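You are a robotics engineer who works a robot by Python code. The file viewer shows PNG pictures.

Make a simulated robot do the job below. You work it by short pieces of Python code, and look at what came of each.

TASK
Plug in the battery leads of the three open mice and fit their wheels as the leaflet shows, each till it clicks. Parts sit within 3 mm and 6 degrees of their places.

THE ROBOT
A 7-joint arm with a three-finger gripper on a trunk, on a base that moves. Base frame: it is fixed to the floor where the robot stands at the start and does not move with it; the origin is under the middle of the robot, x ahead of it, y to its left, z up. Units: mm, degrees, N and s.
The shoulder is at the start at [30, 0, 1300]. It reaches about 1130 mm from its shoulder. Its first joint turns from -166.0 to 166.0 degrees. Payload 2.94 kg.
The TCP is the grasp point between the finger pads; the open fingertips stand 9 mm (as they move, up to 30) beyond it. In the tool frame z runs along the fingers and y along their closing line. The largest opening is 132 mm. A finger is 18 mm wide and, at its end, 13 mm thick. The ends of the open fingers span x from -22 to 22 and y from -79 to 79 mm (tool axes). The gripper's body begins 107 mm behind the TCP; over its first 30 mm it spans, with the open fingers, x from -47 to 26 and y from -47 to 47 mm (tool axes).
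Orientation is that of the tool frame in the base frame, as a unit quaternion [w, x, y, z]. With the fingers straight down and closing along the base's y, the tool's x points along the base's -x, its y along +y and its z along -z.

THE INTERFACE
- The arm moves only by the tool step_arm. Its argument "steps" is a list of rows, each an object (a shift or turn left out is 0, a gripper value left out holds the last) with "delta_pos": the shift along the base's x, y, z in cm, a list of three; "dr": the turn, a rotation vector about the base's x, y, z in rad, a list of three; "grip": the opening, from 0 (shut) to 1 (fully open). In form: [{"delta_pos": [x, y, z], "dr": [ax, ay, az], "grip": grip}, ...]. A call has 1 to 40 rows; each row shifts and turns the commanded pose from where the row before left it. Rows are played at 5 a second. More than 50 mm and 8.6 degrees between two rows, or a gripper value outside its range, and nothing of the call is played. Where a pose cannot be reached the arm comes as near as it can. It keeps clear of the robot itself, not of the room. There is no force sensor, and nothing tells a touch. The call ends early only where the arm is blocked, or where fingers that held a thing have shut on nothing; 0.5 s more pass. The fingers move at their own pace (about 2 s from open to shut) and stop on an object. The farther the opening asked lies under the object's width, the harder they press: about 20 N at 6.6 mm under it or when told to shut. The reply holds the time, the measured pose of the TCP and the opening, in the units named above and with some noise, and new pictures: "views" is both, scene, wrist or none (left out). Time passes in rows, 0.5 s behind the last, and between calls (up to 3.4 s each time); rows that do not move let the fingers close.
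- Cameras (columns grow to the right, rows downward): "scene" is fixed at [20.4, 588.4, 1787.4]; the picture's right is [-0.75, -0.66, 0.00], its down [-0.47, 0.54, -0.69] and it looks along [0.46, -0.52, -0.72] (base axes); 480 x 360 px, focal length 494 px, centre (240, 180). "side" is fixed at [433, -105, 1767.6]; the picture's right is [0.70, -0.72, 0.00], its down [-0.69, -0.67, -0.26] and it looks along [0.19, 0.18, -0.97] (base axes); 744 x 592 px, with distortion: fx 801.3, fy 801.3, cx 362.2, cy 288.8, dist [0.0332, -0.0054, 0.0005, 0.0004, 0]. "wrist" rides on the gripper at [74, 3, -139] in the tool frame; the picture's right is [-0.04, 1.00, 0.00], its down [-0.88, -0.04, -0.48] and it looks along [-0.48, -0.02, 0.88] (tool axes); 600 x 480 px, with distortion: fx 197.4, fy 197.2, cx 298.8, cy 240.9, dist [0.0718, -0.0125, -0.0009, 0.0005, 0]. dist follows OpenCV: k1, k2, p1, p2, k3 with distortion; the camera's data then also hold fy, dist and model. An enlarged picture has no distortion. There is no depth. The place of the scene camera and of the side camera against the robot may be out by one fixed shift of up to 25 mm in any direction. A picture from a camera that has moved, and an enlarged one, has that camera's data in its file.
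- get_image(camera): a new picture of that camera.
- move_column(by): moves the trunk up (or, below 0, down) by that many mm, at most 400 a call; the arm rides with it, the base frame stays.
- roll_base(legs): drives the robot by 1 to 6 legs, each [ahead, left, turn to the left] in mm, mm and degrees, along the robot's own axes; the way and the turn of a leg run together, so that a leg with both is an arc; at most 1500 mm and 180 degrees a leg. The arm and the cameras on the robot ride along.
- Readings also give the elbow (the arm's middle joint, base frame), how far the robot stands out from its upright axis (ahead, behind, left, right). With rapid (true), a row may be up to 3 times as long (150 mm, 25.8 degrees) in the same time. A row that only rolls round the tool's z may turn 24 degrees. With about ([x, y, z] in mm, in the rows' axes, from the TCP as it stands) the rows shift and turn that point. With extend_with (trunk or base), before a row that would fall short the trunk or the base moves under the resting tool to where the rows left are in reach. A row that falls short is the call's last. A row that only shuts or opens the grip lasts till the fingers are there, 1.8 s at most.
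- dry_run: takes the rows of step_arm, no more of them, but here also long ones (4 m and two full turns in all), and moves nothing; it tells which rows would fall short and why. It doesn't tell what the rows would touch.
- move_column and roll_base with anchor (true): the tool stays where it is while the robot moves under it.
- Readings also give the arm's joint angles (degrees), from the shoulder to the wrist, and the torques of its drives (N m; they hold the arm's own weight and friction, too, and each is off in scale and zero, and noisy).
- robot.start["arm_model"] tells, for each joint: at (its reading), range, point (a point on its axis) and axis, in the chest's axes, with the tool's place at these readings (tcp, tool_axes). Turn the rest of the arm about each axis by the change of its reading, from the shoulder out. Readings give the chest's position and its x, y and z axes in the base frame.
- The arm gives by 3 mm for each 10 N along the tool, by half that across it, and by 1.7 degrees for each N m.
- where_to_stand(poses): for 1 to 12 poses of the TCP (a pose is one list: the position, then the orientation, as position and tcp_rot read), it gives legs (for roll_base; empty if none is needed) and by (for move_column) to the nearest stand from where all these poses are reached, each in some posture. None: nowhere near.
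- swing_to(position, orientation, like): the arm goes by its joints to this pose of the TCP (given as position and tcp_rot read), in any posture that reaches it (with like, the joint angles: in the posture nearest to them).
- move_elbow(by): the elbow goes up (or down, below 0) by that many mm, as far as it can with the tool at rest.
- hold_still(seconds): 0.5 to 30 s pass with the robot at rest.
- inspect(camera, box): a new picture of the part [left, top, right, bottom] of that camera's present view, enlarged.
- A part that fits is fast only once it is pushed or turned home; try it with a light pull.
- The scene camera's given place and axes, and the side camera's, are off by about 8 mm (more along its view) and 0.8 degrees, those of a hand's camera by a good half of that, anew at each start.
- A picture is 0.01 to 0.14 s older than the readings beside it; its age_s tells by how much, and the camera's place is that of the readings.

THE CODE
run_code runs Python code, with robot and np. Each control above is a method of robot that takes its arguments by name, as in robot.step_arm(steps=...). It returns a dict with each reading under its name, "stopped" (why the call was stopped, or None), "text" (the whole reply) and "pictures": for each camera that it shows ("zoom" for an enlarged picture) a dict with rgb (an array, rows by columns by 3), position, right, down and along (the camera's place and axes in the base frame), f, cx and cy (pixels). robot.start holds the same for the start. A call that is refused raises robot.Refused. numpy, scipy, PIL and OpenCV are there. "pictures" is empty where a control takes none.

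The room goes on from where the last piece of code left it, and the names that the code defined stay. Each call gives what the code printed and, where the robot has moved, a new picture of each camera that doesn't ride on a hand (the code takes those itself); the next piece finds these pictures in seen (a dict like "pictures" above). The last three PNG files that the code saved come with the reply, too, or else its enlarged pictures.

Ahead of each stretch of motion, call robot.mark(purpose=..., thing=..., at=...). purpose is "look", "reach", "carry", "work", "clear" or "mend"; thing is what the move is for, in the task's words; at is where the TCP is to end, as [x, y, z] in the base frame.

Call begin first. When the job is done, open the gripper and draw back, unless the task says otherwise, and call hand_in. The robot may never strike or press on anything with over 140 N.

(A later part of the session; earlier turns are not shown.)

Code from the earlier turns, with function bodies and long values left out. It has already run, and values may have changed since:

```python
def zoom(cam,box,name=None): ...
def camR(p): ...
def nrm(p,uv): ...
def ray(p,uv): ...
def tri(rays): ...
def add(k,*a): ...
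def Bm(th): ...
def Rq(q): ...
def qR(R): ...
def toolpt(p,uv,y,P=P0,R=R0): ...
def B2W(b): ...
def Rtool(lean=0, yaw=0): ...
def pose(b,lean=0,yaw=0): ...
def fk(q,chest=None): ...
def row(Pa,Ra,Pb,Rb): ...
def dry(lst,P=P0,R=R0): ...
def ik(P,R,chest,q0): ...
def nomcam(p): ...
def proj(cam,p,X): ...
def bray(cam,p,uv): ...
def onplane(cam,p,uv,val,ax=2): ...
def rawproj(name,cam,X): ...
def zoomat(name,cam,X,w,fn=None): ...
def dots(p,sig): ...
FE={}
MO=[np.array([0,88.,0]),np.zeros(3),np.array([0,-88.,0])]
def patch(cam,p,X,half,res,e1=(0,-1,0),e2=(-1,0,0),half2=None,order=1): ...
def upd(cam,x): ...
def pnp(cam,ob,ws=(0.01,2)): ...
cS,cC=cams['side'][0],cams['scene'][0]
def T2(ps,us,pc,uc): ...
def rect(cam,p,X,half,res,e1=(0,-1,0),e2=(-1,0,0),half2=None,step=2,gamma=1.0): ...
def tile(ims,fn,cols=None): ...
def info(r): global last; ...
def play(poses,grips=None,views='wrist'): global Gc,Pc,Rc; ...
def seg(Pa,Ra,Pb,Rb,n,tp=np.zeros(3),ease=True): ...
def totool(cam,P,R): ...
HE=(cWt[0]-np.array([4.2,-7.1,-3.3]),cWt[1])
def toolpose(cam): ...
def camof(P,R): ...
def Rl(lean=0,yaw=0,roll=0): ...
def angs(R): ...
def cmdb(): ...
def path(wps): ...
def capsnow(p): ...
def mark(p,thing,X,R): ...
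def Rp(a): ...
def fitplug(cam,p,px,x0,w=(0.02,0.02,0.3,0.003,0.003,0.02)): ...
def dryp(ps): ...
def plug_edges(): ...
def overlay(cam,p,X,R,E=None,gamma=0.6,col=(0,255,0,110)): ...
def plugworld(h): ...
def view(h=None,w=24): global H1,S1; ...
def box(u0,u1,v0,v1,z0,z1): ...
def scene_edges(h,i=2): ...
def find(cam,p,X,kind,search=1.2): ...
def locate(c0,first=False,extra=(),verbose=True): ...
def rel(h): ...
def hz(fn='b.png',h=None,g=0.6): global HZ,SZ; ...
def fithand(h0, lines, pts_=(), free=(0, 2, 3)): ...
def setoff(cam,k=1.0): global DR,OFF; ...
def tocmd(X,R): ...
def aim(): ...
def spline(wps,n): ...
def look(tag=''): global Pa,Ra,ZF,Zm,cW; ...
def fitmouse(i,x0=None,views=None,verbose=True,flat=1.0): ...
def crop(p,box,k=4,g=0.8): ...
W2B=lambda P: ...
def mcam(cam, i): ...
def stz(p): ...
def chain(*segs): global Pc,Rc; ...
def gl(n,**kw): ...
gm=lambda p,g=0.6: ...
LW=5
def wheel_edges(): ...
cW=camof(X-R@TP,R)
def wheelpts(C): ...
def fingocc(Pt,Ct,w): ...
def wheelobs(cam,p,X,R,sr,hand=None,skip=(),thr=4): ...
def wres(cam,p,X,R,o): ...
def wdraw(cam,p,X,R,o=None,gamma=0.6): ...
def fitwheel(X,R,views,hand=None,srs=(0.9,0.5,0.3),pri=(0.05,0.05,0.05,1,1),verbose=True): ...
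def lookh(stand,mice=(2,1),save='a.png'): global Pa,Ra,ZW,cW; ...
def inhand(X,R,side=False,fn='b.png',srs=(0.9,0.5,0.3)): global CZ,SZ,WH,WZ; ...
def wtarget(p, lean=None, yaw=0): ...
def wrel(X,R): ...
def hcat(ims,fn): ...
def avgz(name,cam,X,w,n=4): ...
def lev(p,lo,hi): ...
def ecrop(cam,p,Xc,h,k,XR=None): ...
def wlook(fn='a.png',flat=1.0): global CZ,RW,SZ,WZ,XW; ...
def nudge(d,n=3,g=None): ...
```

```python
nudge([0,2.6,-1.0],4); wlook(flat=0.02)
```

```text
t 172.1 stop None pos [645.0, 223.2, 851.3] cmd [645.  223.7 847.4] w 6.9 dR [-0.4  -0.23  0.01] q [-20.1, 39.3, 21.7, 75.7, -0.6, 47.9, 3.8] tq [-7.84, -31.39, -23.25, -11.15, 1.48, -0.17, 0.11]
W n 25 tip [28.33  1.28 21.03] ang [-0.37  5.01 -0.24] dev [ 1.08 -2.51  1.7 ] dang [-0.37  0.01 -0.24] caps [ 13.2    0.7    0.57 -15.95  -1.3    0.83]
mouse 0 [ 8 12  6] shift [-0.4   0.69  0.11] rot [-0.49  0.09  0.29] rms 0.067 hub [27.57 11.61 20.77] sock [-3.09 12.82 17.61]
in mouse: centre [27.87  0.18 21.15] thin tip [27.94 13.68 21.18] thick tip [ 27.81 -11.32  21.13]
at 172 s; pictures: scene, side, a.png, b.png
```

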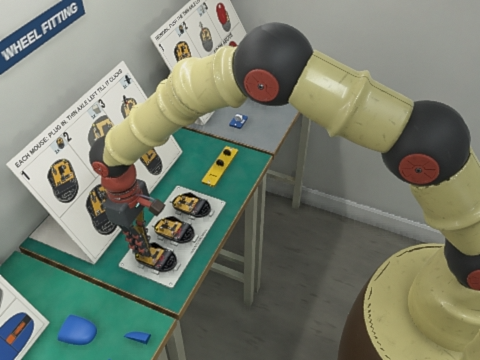

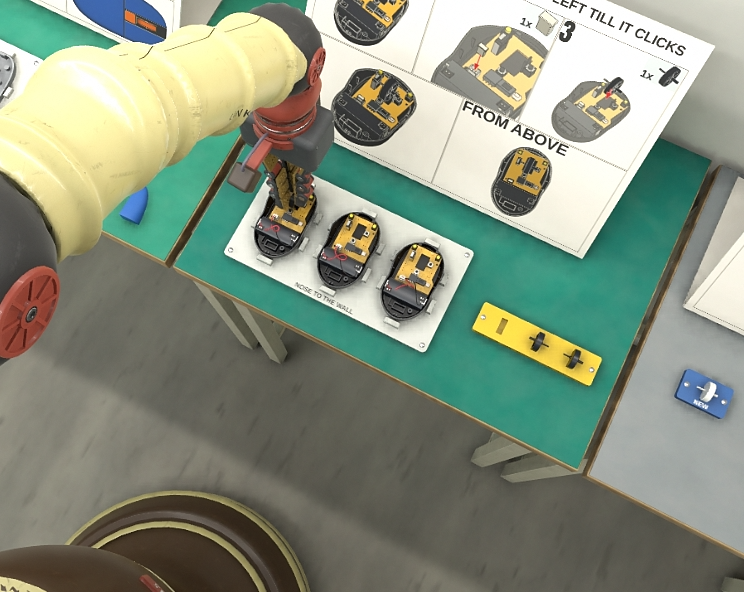

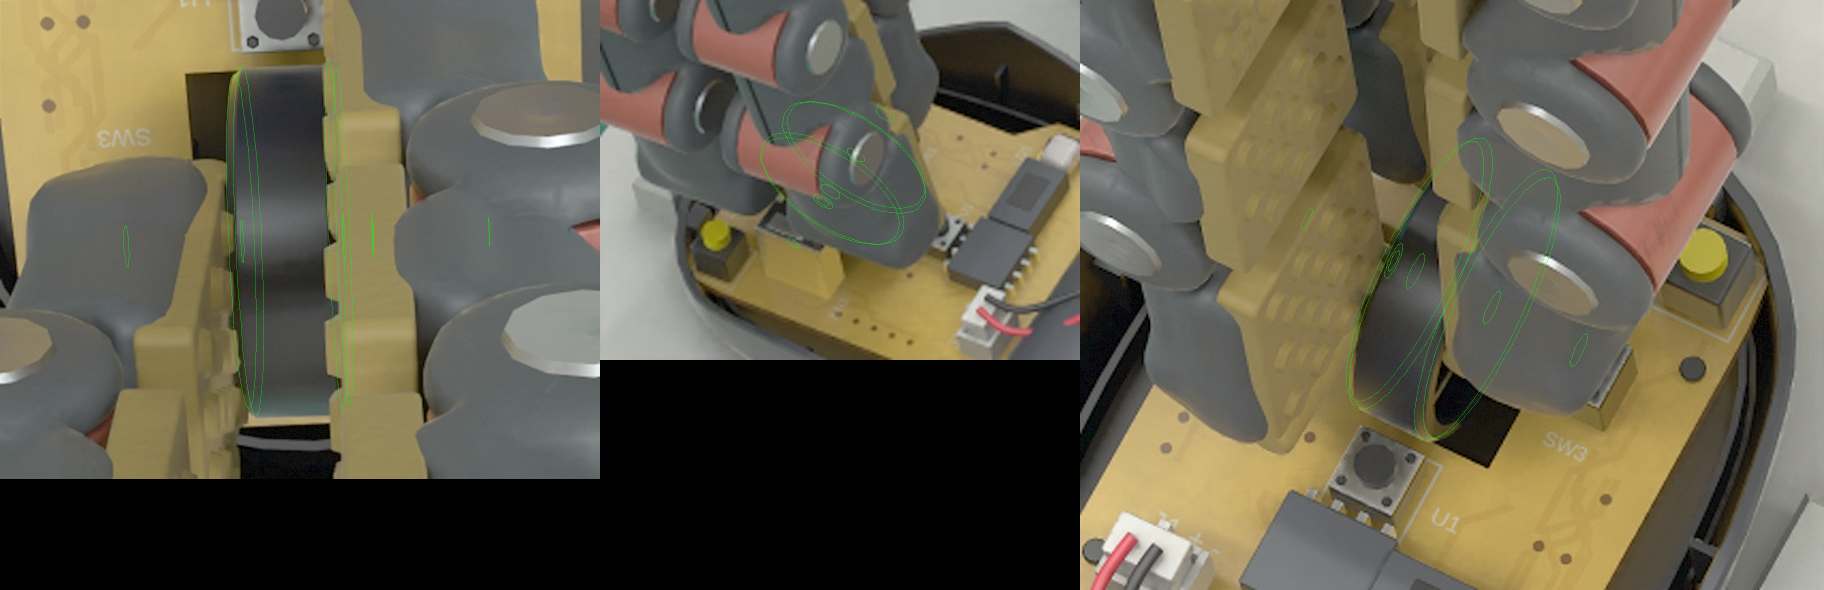

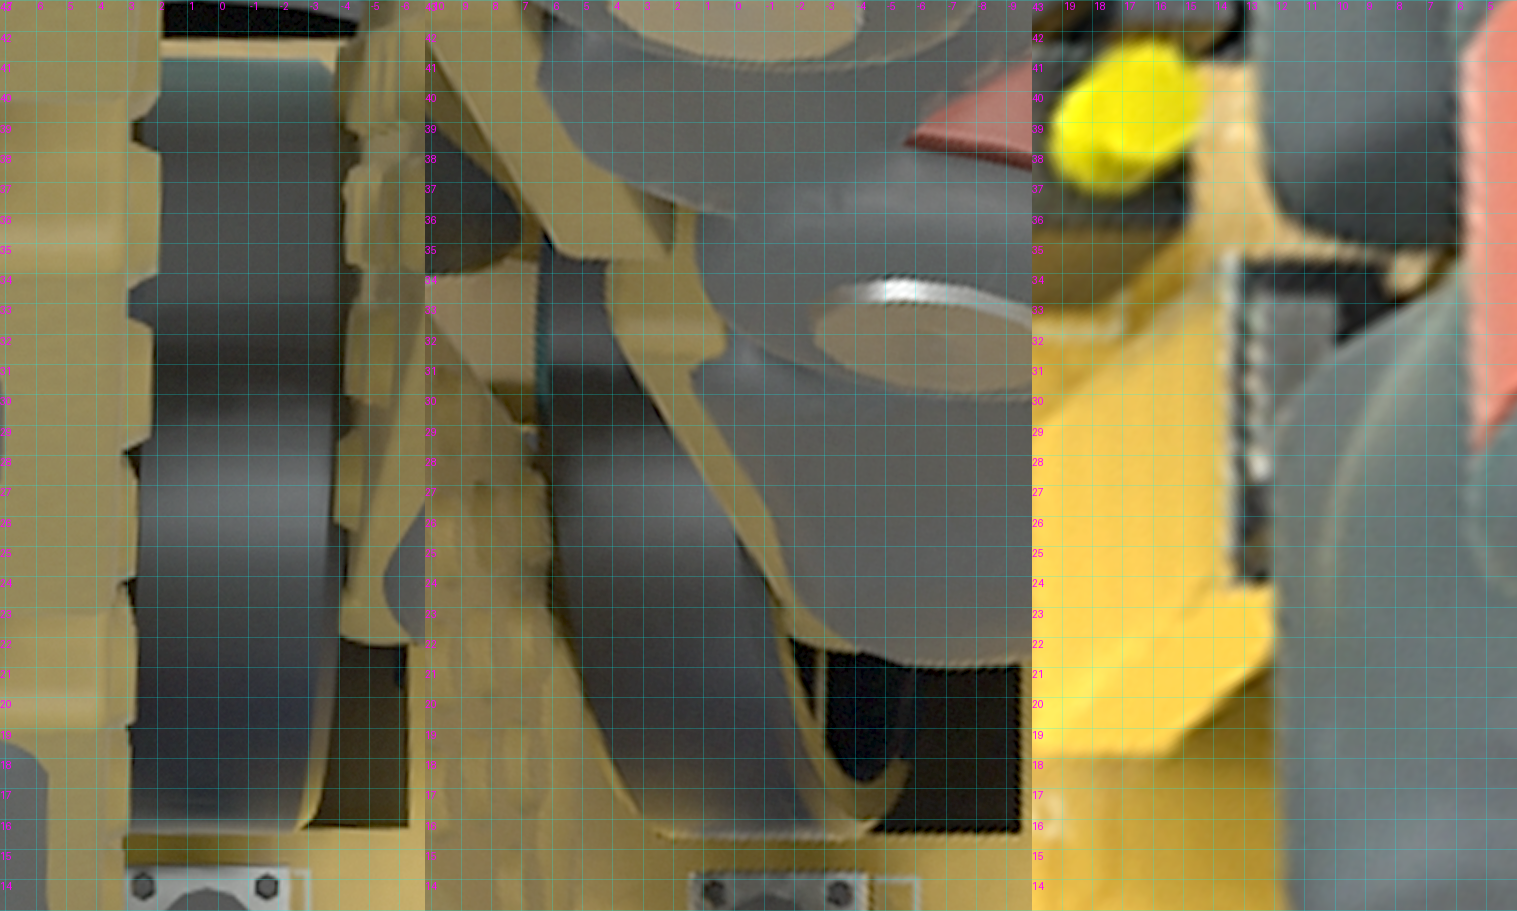

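```python
print({k:(v[0].round(1).tolist() if hasattr(v[0],'round') else v[0],v[1]) for k,v in FE.items()})
L4=zoom('side',[498,143,558,191],'a.png')
```

```text
{'v0': ([8.0, 17.0, 12.6], 'via'), 'v1': ([11.0, 17.0, 12.6], 'via'), 'v2': ([14.0, 17.0, 12.6], 'via'), 'v3': ([17.0, 17.0, 12.6], 'via'), 'v4': ([14.0, 7.0, 12.6], 'via'), 'v5': ([42.0, 7.0, 12.6], 'via'), 'v6': ([42.0, -8.0, 12.6], 'via'), 'v7': ([20.0, -17.0, 12.6], 'via'), 'v8': ([14.0, -14.0, 12.6], 'via'), 'v9': ([14.0, -16.5, 12.6], 'via'), 'y1': ([40.0, 16.0, 20.4], 'yel'), 'y2': ([40.0, -16.0, 20.4], 'yel'), 'p1': ([-2.6, 17.8, 12.9], 'pin'), 'p2': ([33.0, -18.2, 13.0], 'pin'), 'dR': ([-16.6, -20.8, 23.4], 'dd'), 'dL': ([-24.7, 20.7, 23.4], 'dd')}
at 172 s; pictures: a.png
```

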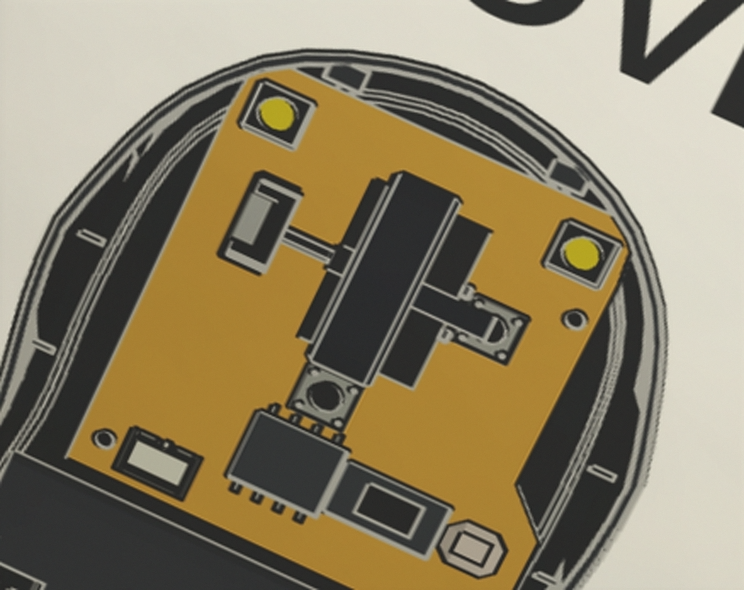

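```python
X,_=aim()
ps=chain([(X+[0,-2.6,1.6],Rl(LW),2,False),(X+[0,-5.8,1.6],Rl(LW),3,False)])
play(ps,views='none'); wlook(flat=0.02)
```

```text
t 173.6 stop None pos [647.4, 218.8, 852.1] cmd [646.7 218.2 849. ] w 7.2 dR [-0.19 -0.09 -0.  ] q [-19.5, 39.3, 21.7, 75.7, -0.2, 47.9, 3.1] tq [-3.84, -32.69, -23.67, -10.48, 0.21, -0.25, 0.01]
W n 24 tip [28.79 -1.84 21.05] ang [-0.06  5.02 -0.3 ] dev [1.53 0.17 0.12] dang [-0.06  0.02 -0.3 ] caps [ 14.05   0.65   0.6  -15.95  -1.3    0.85]
mouse 0 [ 8 11  7] shift [-0.13 -0.85 -0.09] rot [-0.03  0.09  0.21] rms 0.052 hub [27.87  9.87 20.66] sock [-2.79 11.15 17.51]
in mouse: centre [28.04 -1.19 21.36] thin tip [28.1  12.31 21.35] thick tip [ 27.98 -12.69  21.37]
at 174 s; pictures: scene, side, a.png, b.png
```

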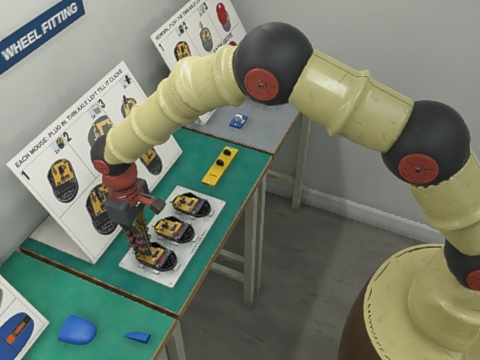

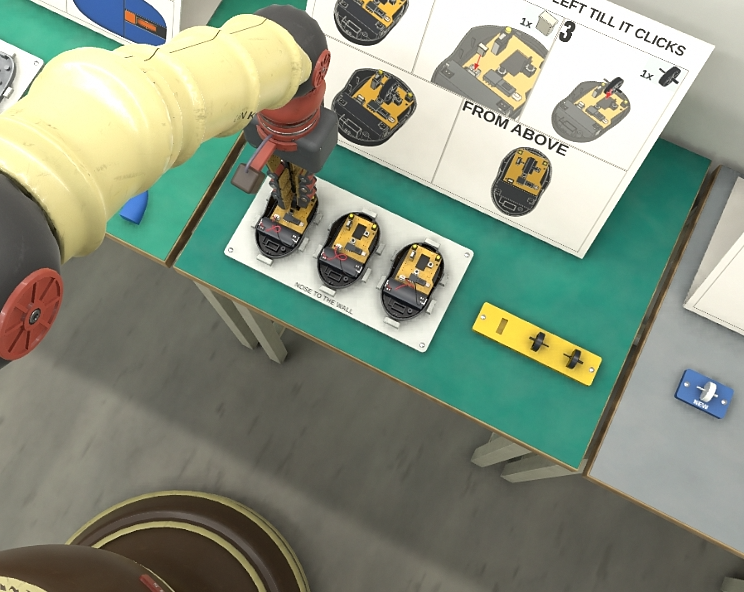

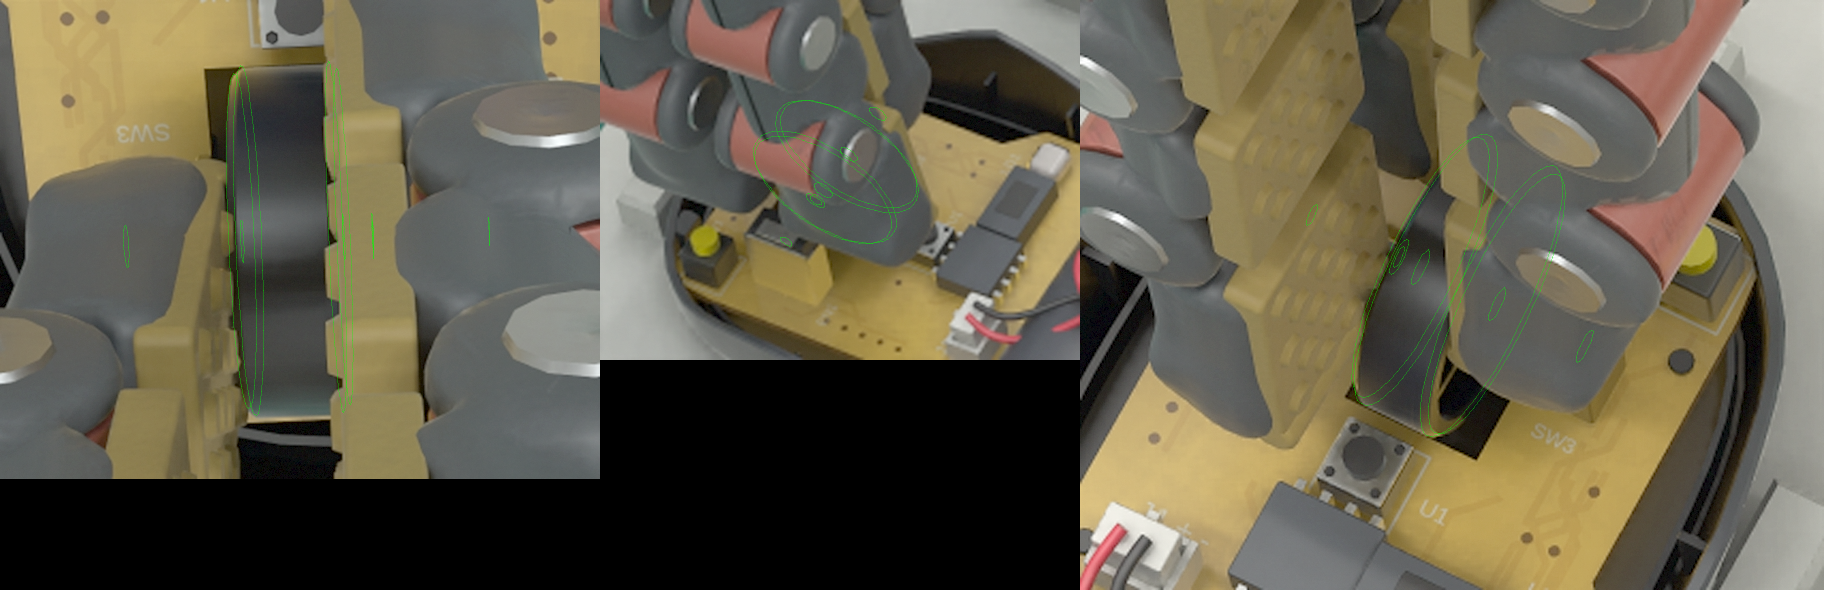

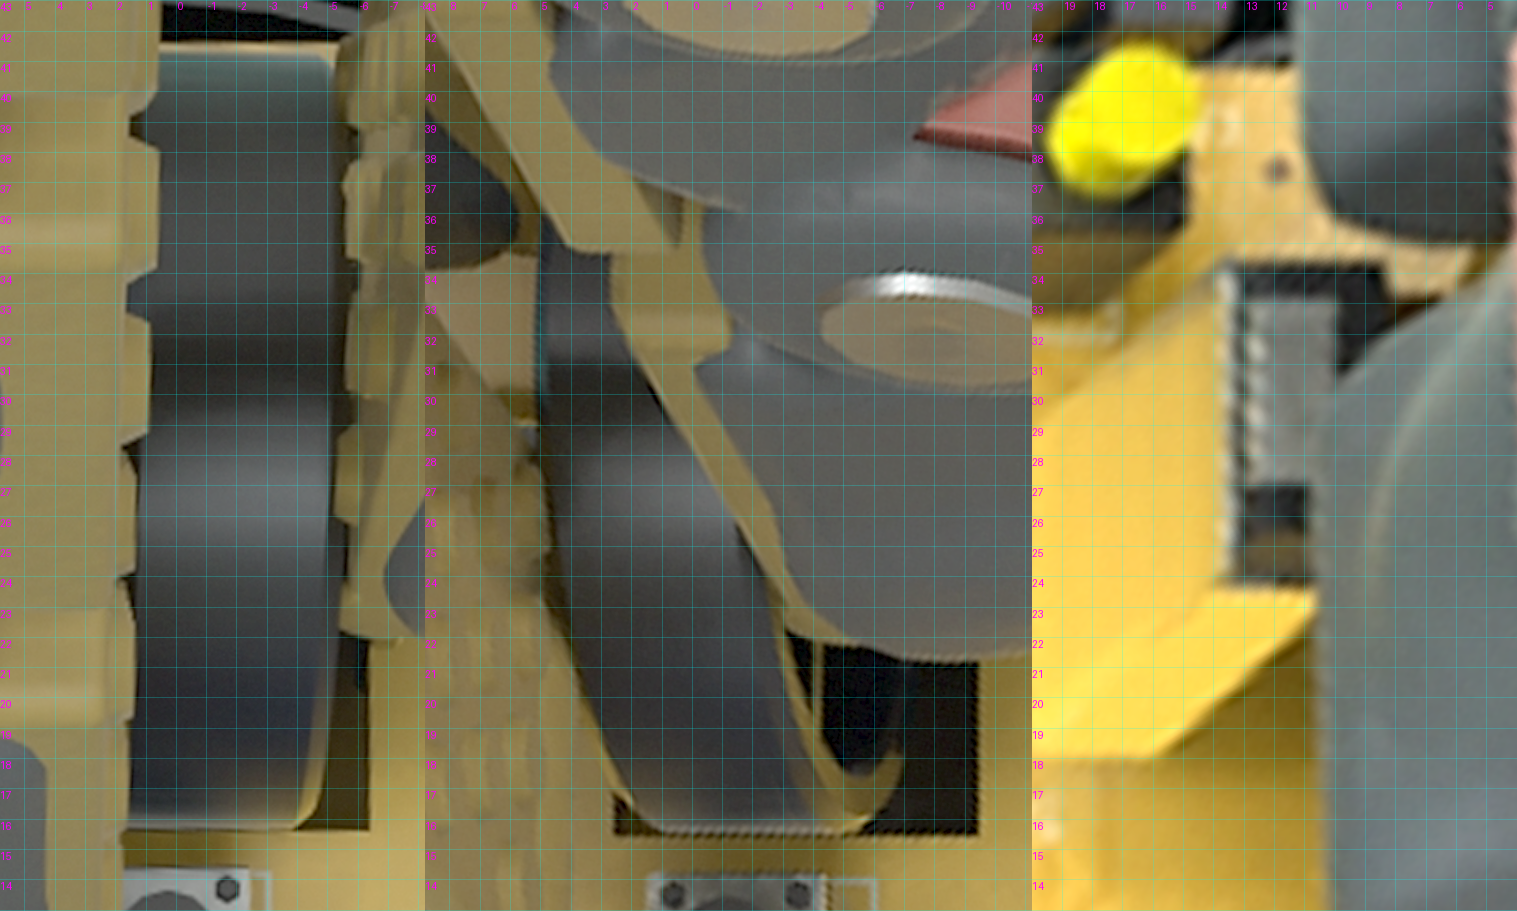

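```python
ZT=zoom('wrist',[285,200,335,240]); ZT2=zoom('wrist',[250,220,300,260])
hcat([rect(HE,ZT,[20.5,10,22],11,0.033,e1=(0,1,0),e2=(0,0,1),step=1,gamma=0.6),rect(HE,ZT2,[7.5,-10,22],11,0.033,e1=(0,1,0),e2=(0,0,1),step=1,gamma=0.6)],'a.png')
# encoder and posts of the middle mouse from the wrist and side cameras
E1=avgz('side',cS,MO[1]+[28,0,20],30,3); E2=zoomat('wrist',cW,MO[1]+[28,0,20],40); E3=zoomat('wrist',cW,MO[2]+[28,0,20],40)
hcat([gm(E1),gm(E2),gm(E3)],'b.png')
zoom('scene',[150,0,250,75],'c.png');
```

```text
at 174 s; pictures: a.png, b.png, c.png
```

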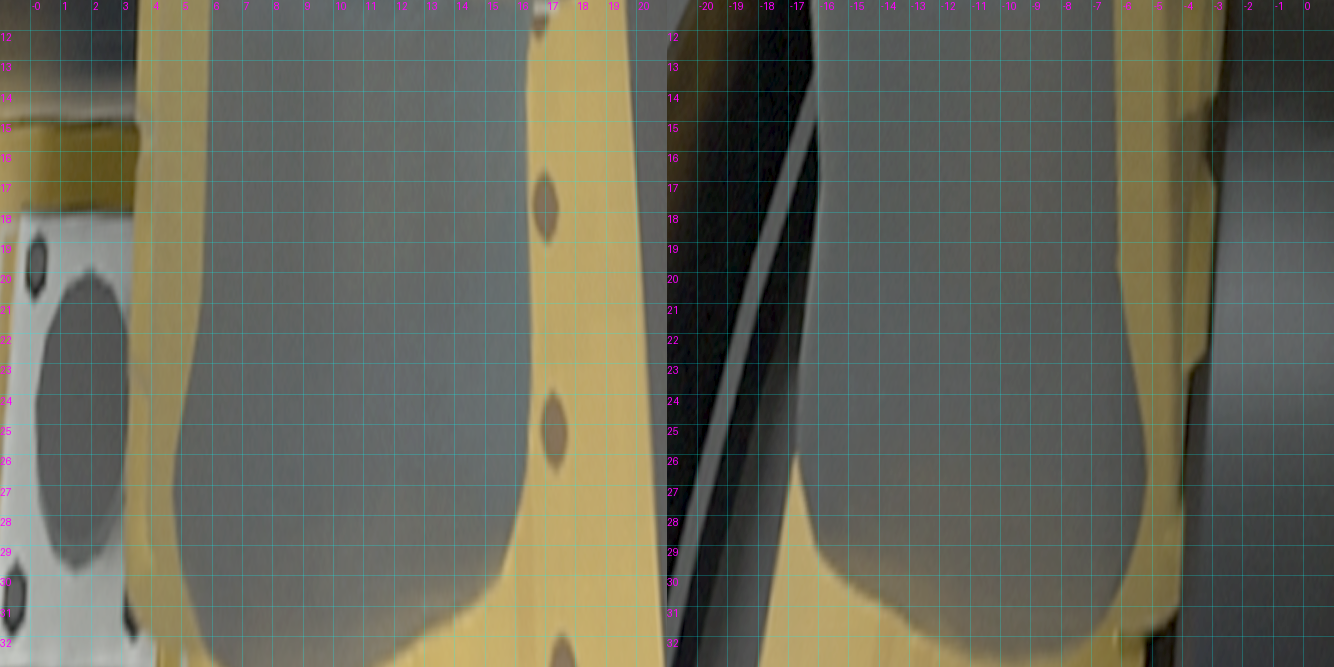

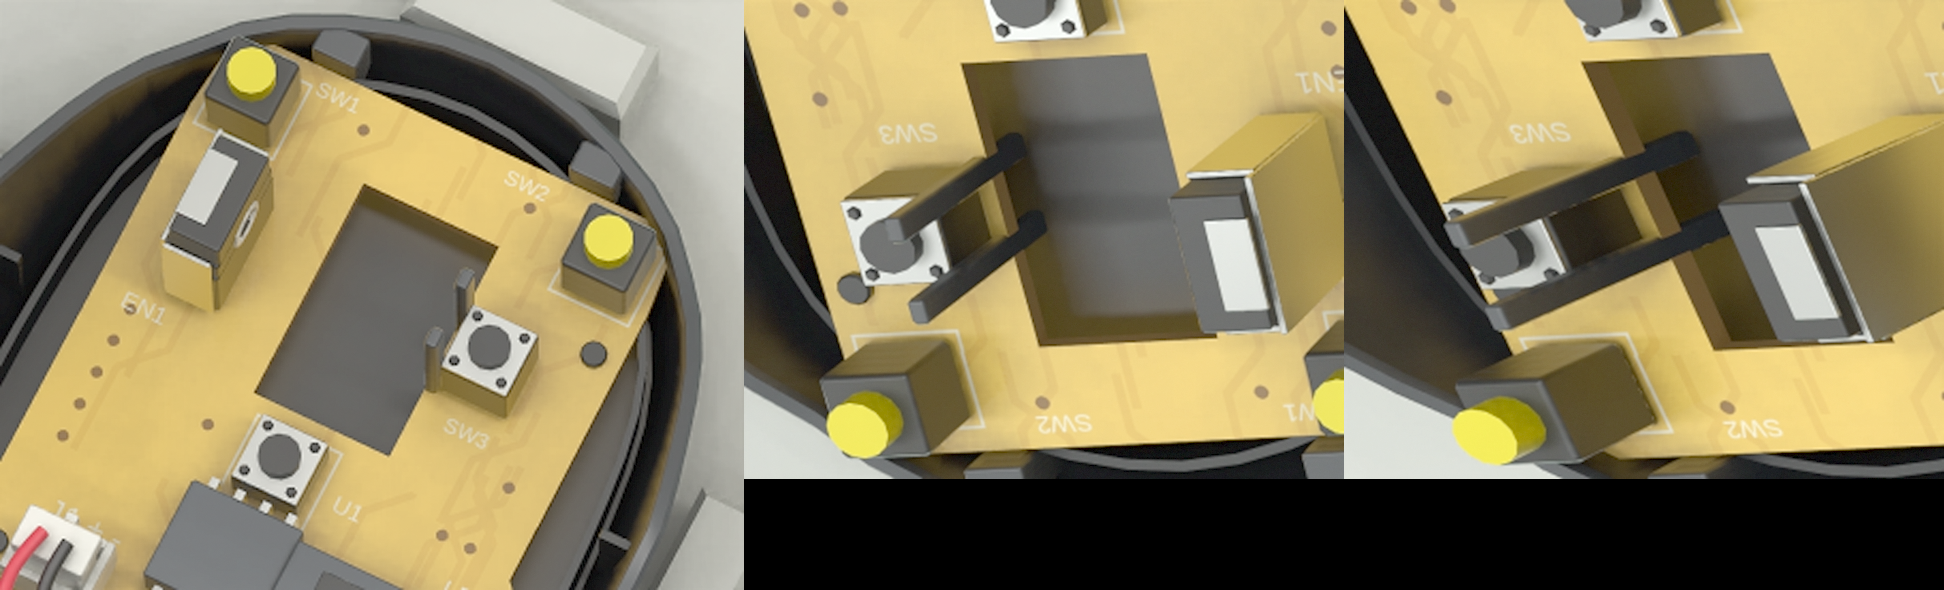

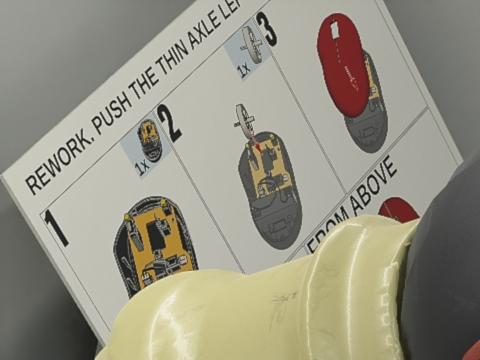

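```python
mark('mend','wheel of the left mouse',wtarget([28.1,-3.25,26]),Rl(LW))
nudge([0,-1.95,0.2],3); wlook(flat=0.02)
```

```text
t 174.4 stop None pos [647.3, 216.6, 852.0] cmd [647.3 216.3 849.2] w 7.2 dR [-0.29 -0.22  0.  ] q [-19.4, 39.1, 21.8, 75.9, -0.3, 47.8, 3.0] tq [-4.06, -34.96, -24.88, -11.46, 0.28, -0.05, 0.0]
W n 24 tip [28.04 -4.23 20.77] ang [-0.15  5.06 -0.31] dev [ 0.79 -0.26 -0.36] dang [-0.15  0.06 -0.31] caps [ 16.2   -1.2    0.7  -15.95  -1.3    0.85]
mouse 0 [ 8 13  9] shift [-0.32 -0.84 -0.02] rot [0.04 0.02 0.01] rms 0.056 hub [27.69  9.76 20.78] sock [-2.96 11.15 17.59]
in mouse: centre [27.51 -3.47 20.97] thin tip [27.54 10.03 20.93] thick tip [ 27.5  -14.97  21.01]
at 174 s; pictures: scene, side, a.png, b.png
```

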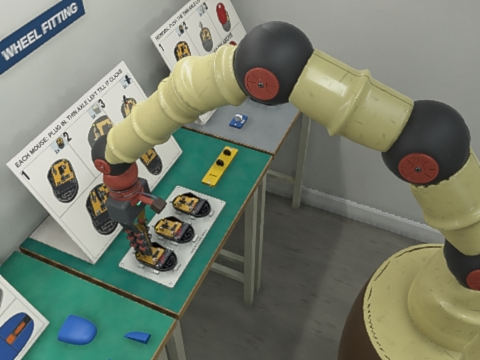

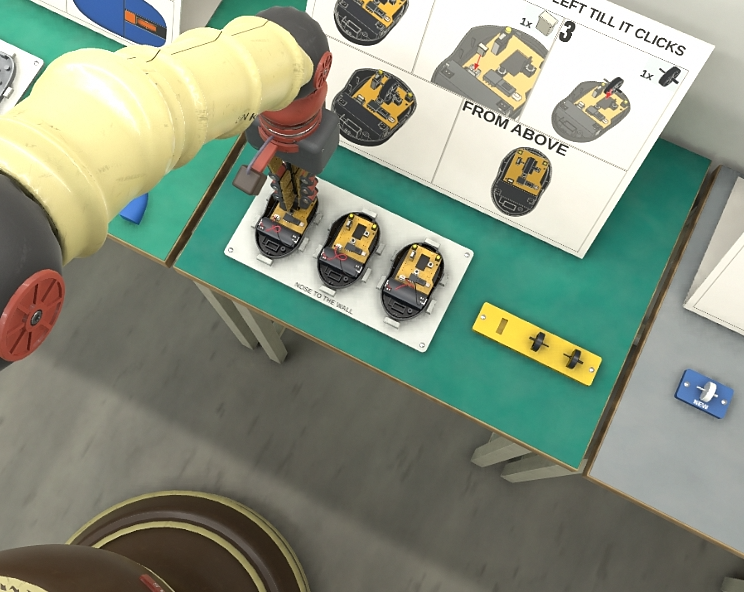

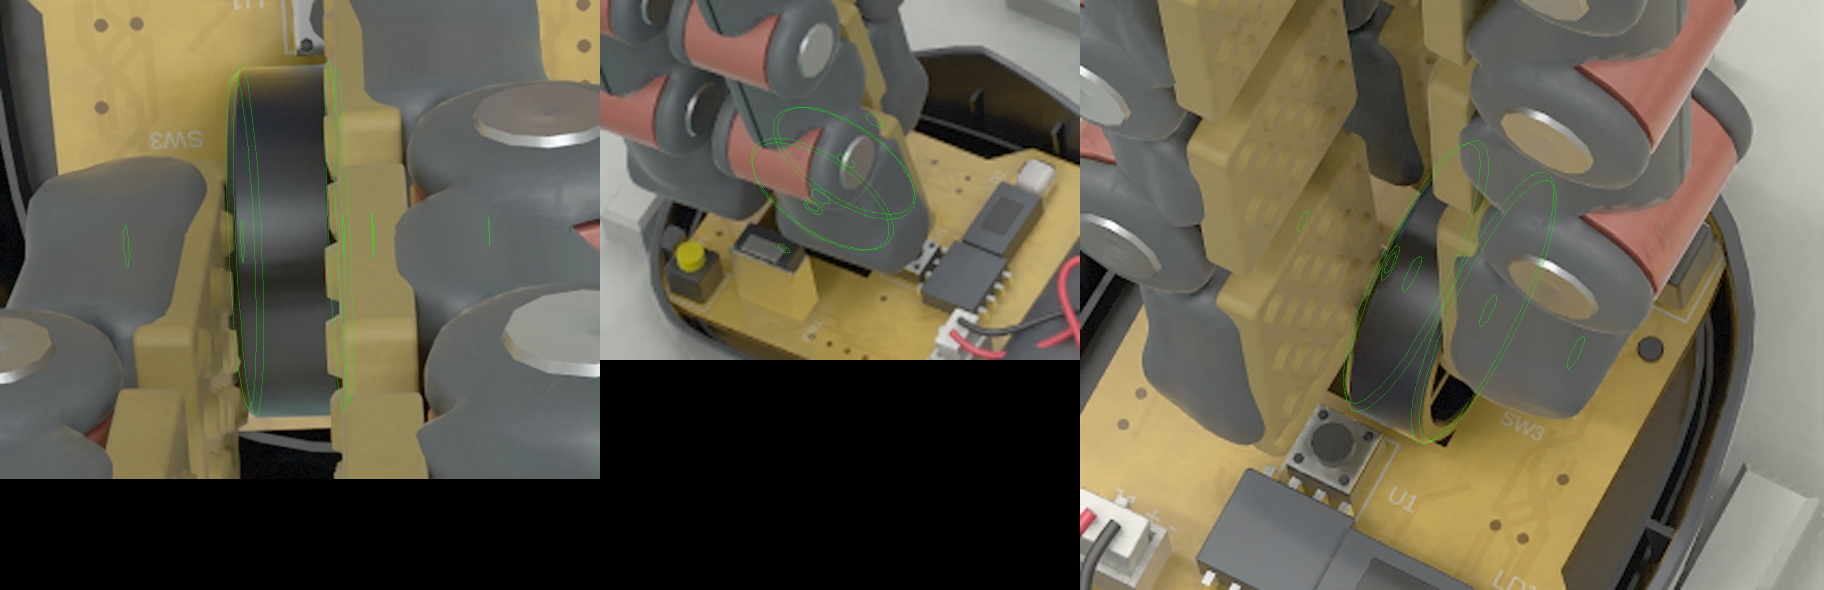

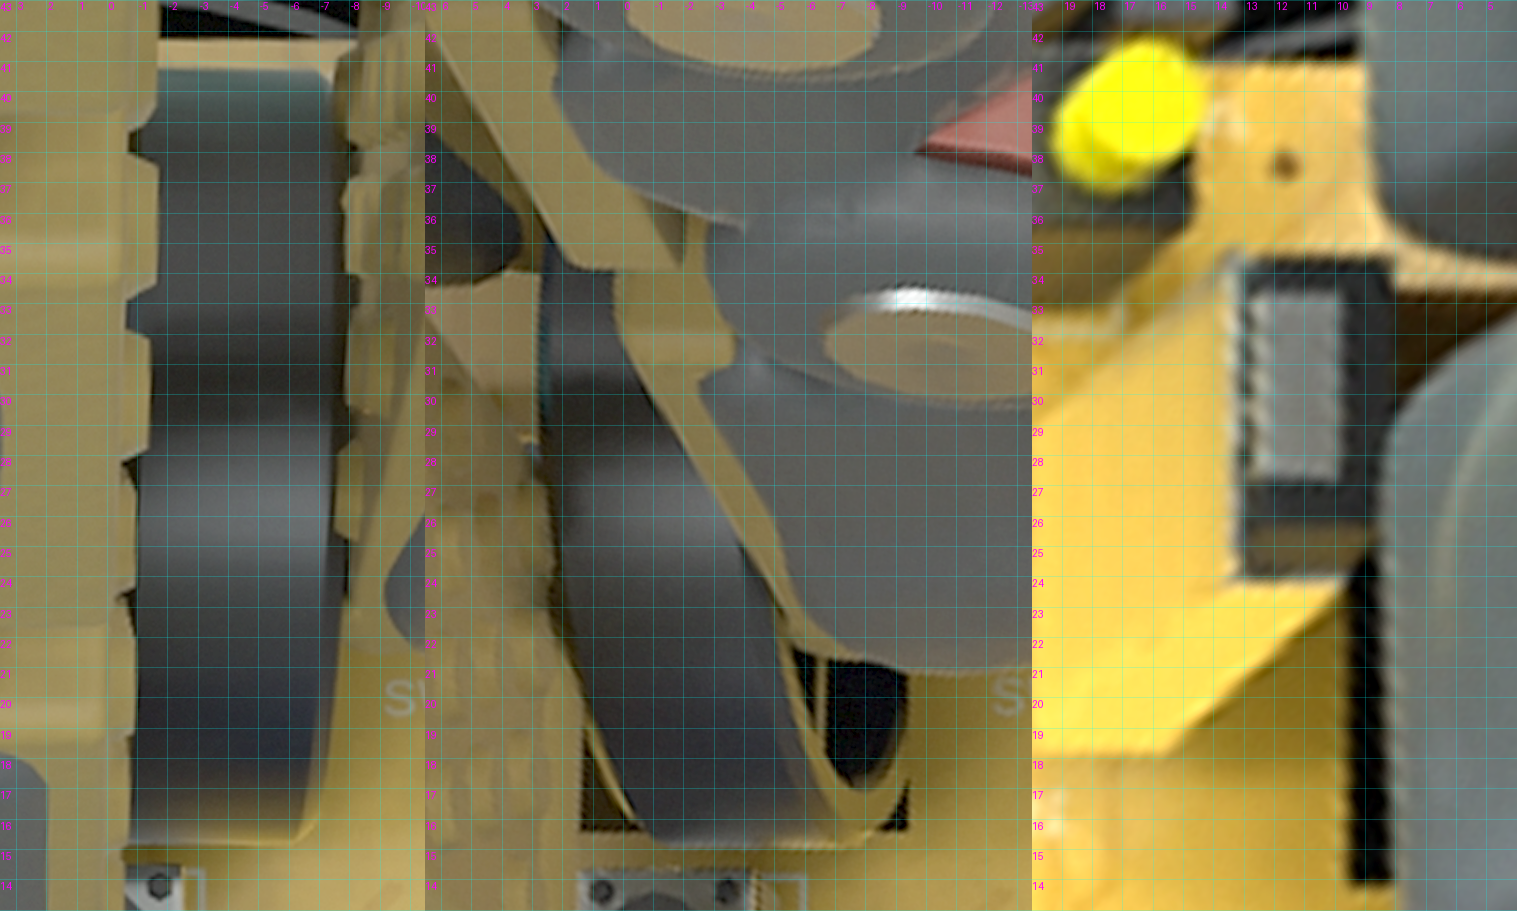

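```python
X,_=aim()
ps=chain([(X+[0.3,0.15,4.5],Rl(LW),3),(X+[0.35,0.15,0.35],Rl(LW),4)])
play(ps,views='none'); wlook(flat=0.02)
```

```text
t 176.3 stop None pos [646.6, 217.3, 851.3] cmd [647.6 216.5 849.5] w 7.2 dR [-0.41 -0.11  0.14] q [-19.4, 39.1, 21.8, 75.9, -0.4, 47.8, 3.1] tq [-3.4, -34.74, -25.06, -12.12, 0.42, -0.08, -0.02]
W n 24 tip [28.42 -3.99 21.86] ang [-0.18  4.99 -0.28] dev [ 0.81 -0.18  0.38] dang [-0.18 -0.01 -0.28] caps [ 16.2   -1.2    0.68 -15.95  -1.3    0.85]
mouse 0 [ 8 13  9] shift [-0.18 -0.71 -0.03] rot [-0.    0.01 -0.21] rms 0.053 hub [27.86  9.79 20.77] sock [-2.79 11.3  17.57]
in mouse: centre [27.78 -3.27 22.07] thin tip [27.74 10.23 22.03] thick tip [ 27.81 -14.77  22.1 ]
at 176 s; pictures: scene, side, a.png, b.png
```

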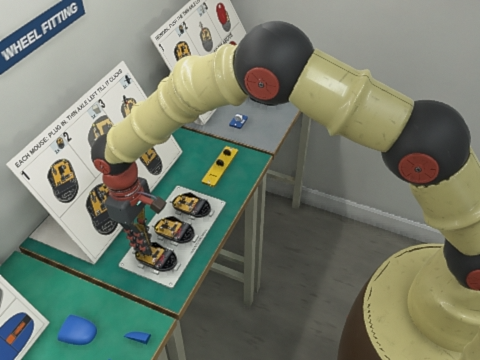

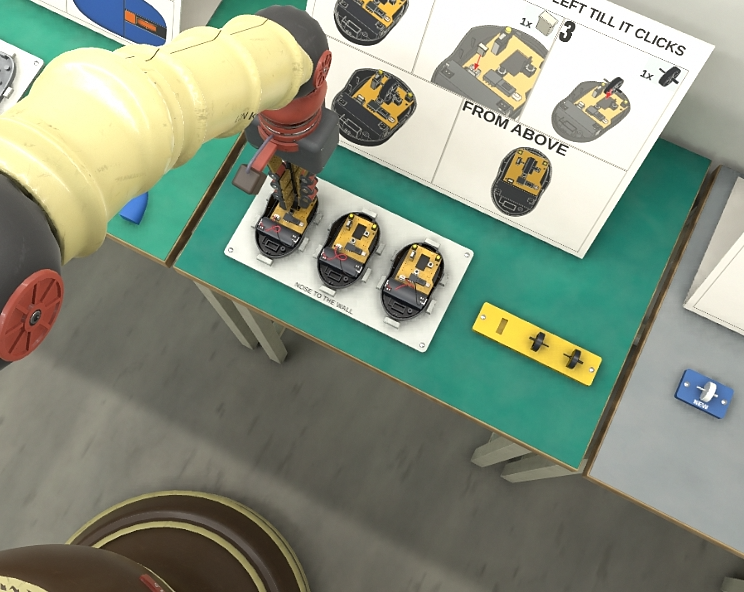

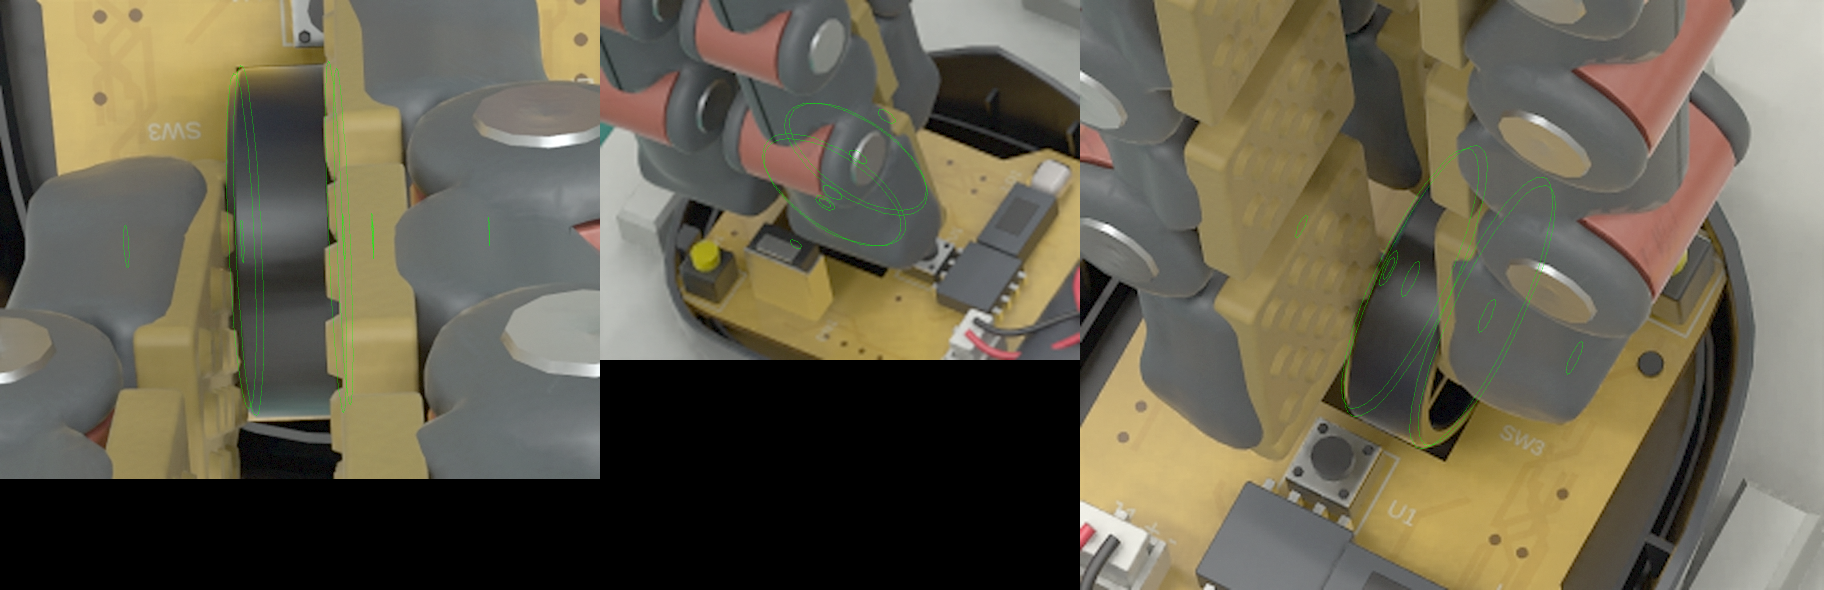

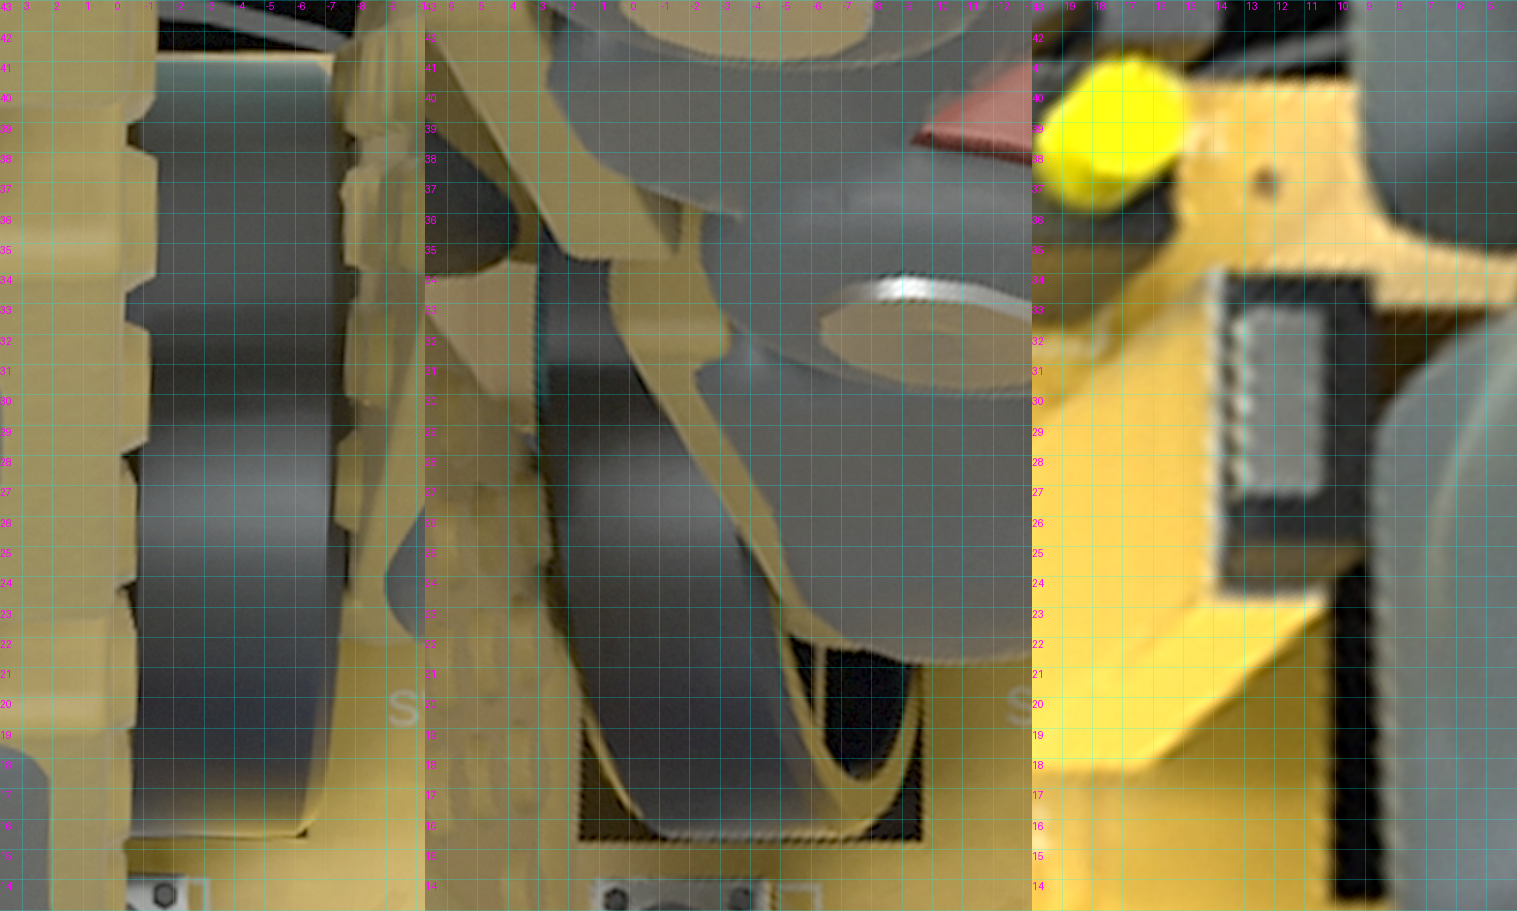

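```python
mark('work','wheel of the left mouse',wtarget([28.1,1.5,21.3]),Rl(LW))
X,_=aim()
ps=chain([(X+[0.1,0.3,-0.6],Rl(LW),2,False),(X+[0.1,3.3,-0.6],Rl(LW),4)])
play(ps,views='none'); wlook(flat=0.02)
```

```text
t 177.6 stop None pos [647.0, 221.1, 851.1] cmd [646.7 219.7 848.9] w 6.9 dR [-0.41 -0.11  0.14] q [-19.7, 39.3, 21.7, 75.7, -0.3, 47.9, 3.4] tq [-5.3, -33.16, -24.06, -10.56, 0.64, -0.09, 0.03]
W n 24 tip [29.2  -1.05 21.18] ang [-0.21  5.02 -0.29] dev [ 1.49 -0.54  0.3 ] dang [-0.21  0.02 -0.29] caps [ 14.1    0.65   0.59 -15.95  -1.3    0.85]
mouse 0 [ 8 13  9] shift [ 0.39  0.63 -0.05] rot [-0.04  0.03  0.29] rms 0.044 hub [28.35 11.38 20.73] sock [-2.31 12.63 17.55]
in mouse: centre [27.95 -1.92 21.41] thin tip [28.03 11.58 21.37] thick tip [ 27.88 -13.42  21.45]
at 178 s; pictures: scene, side, a.png, b.png
```

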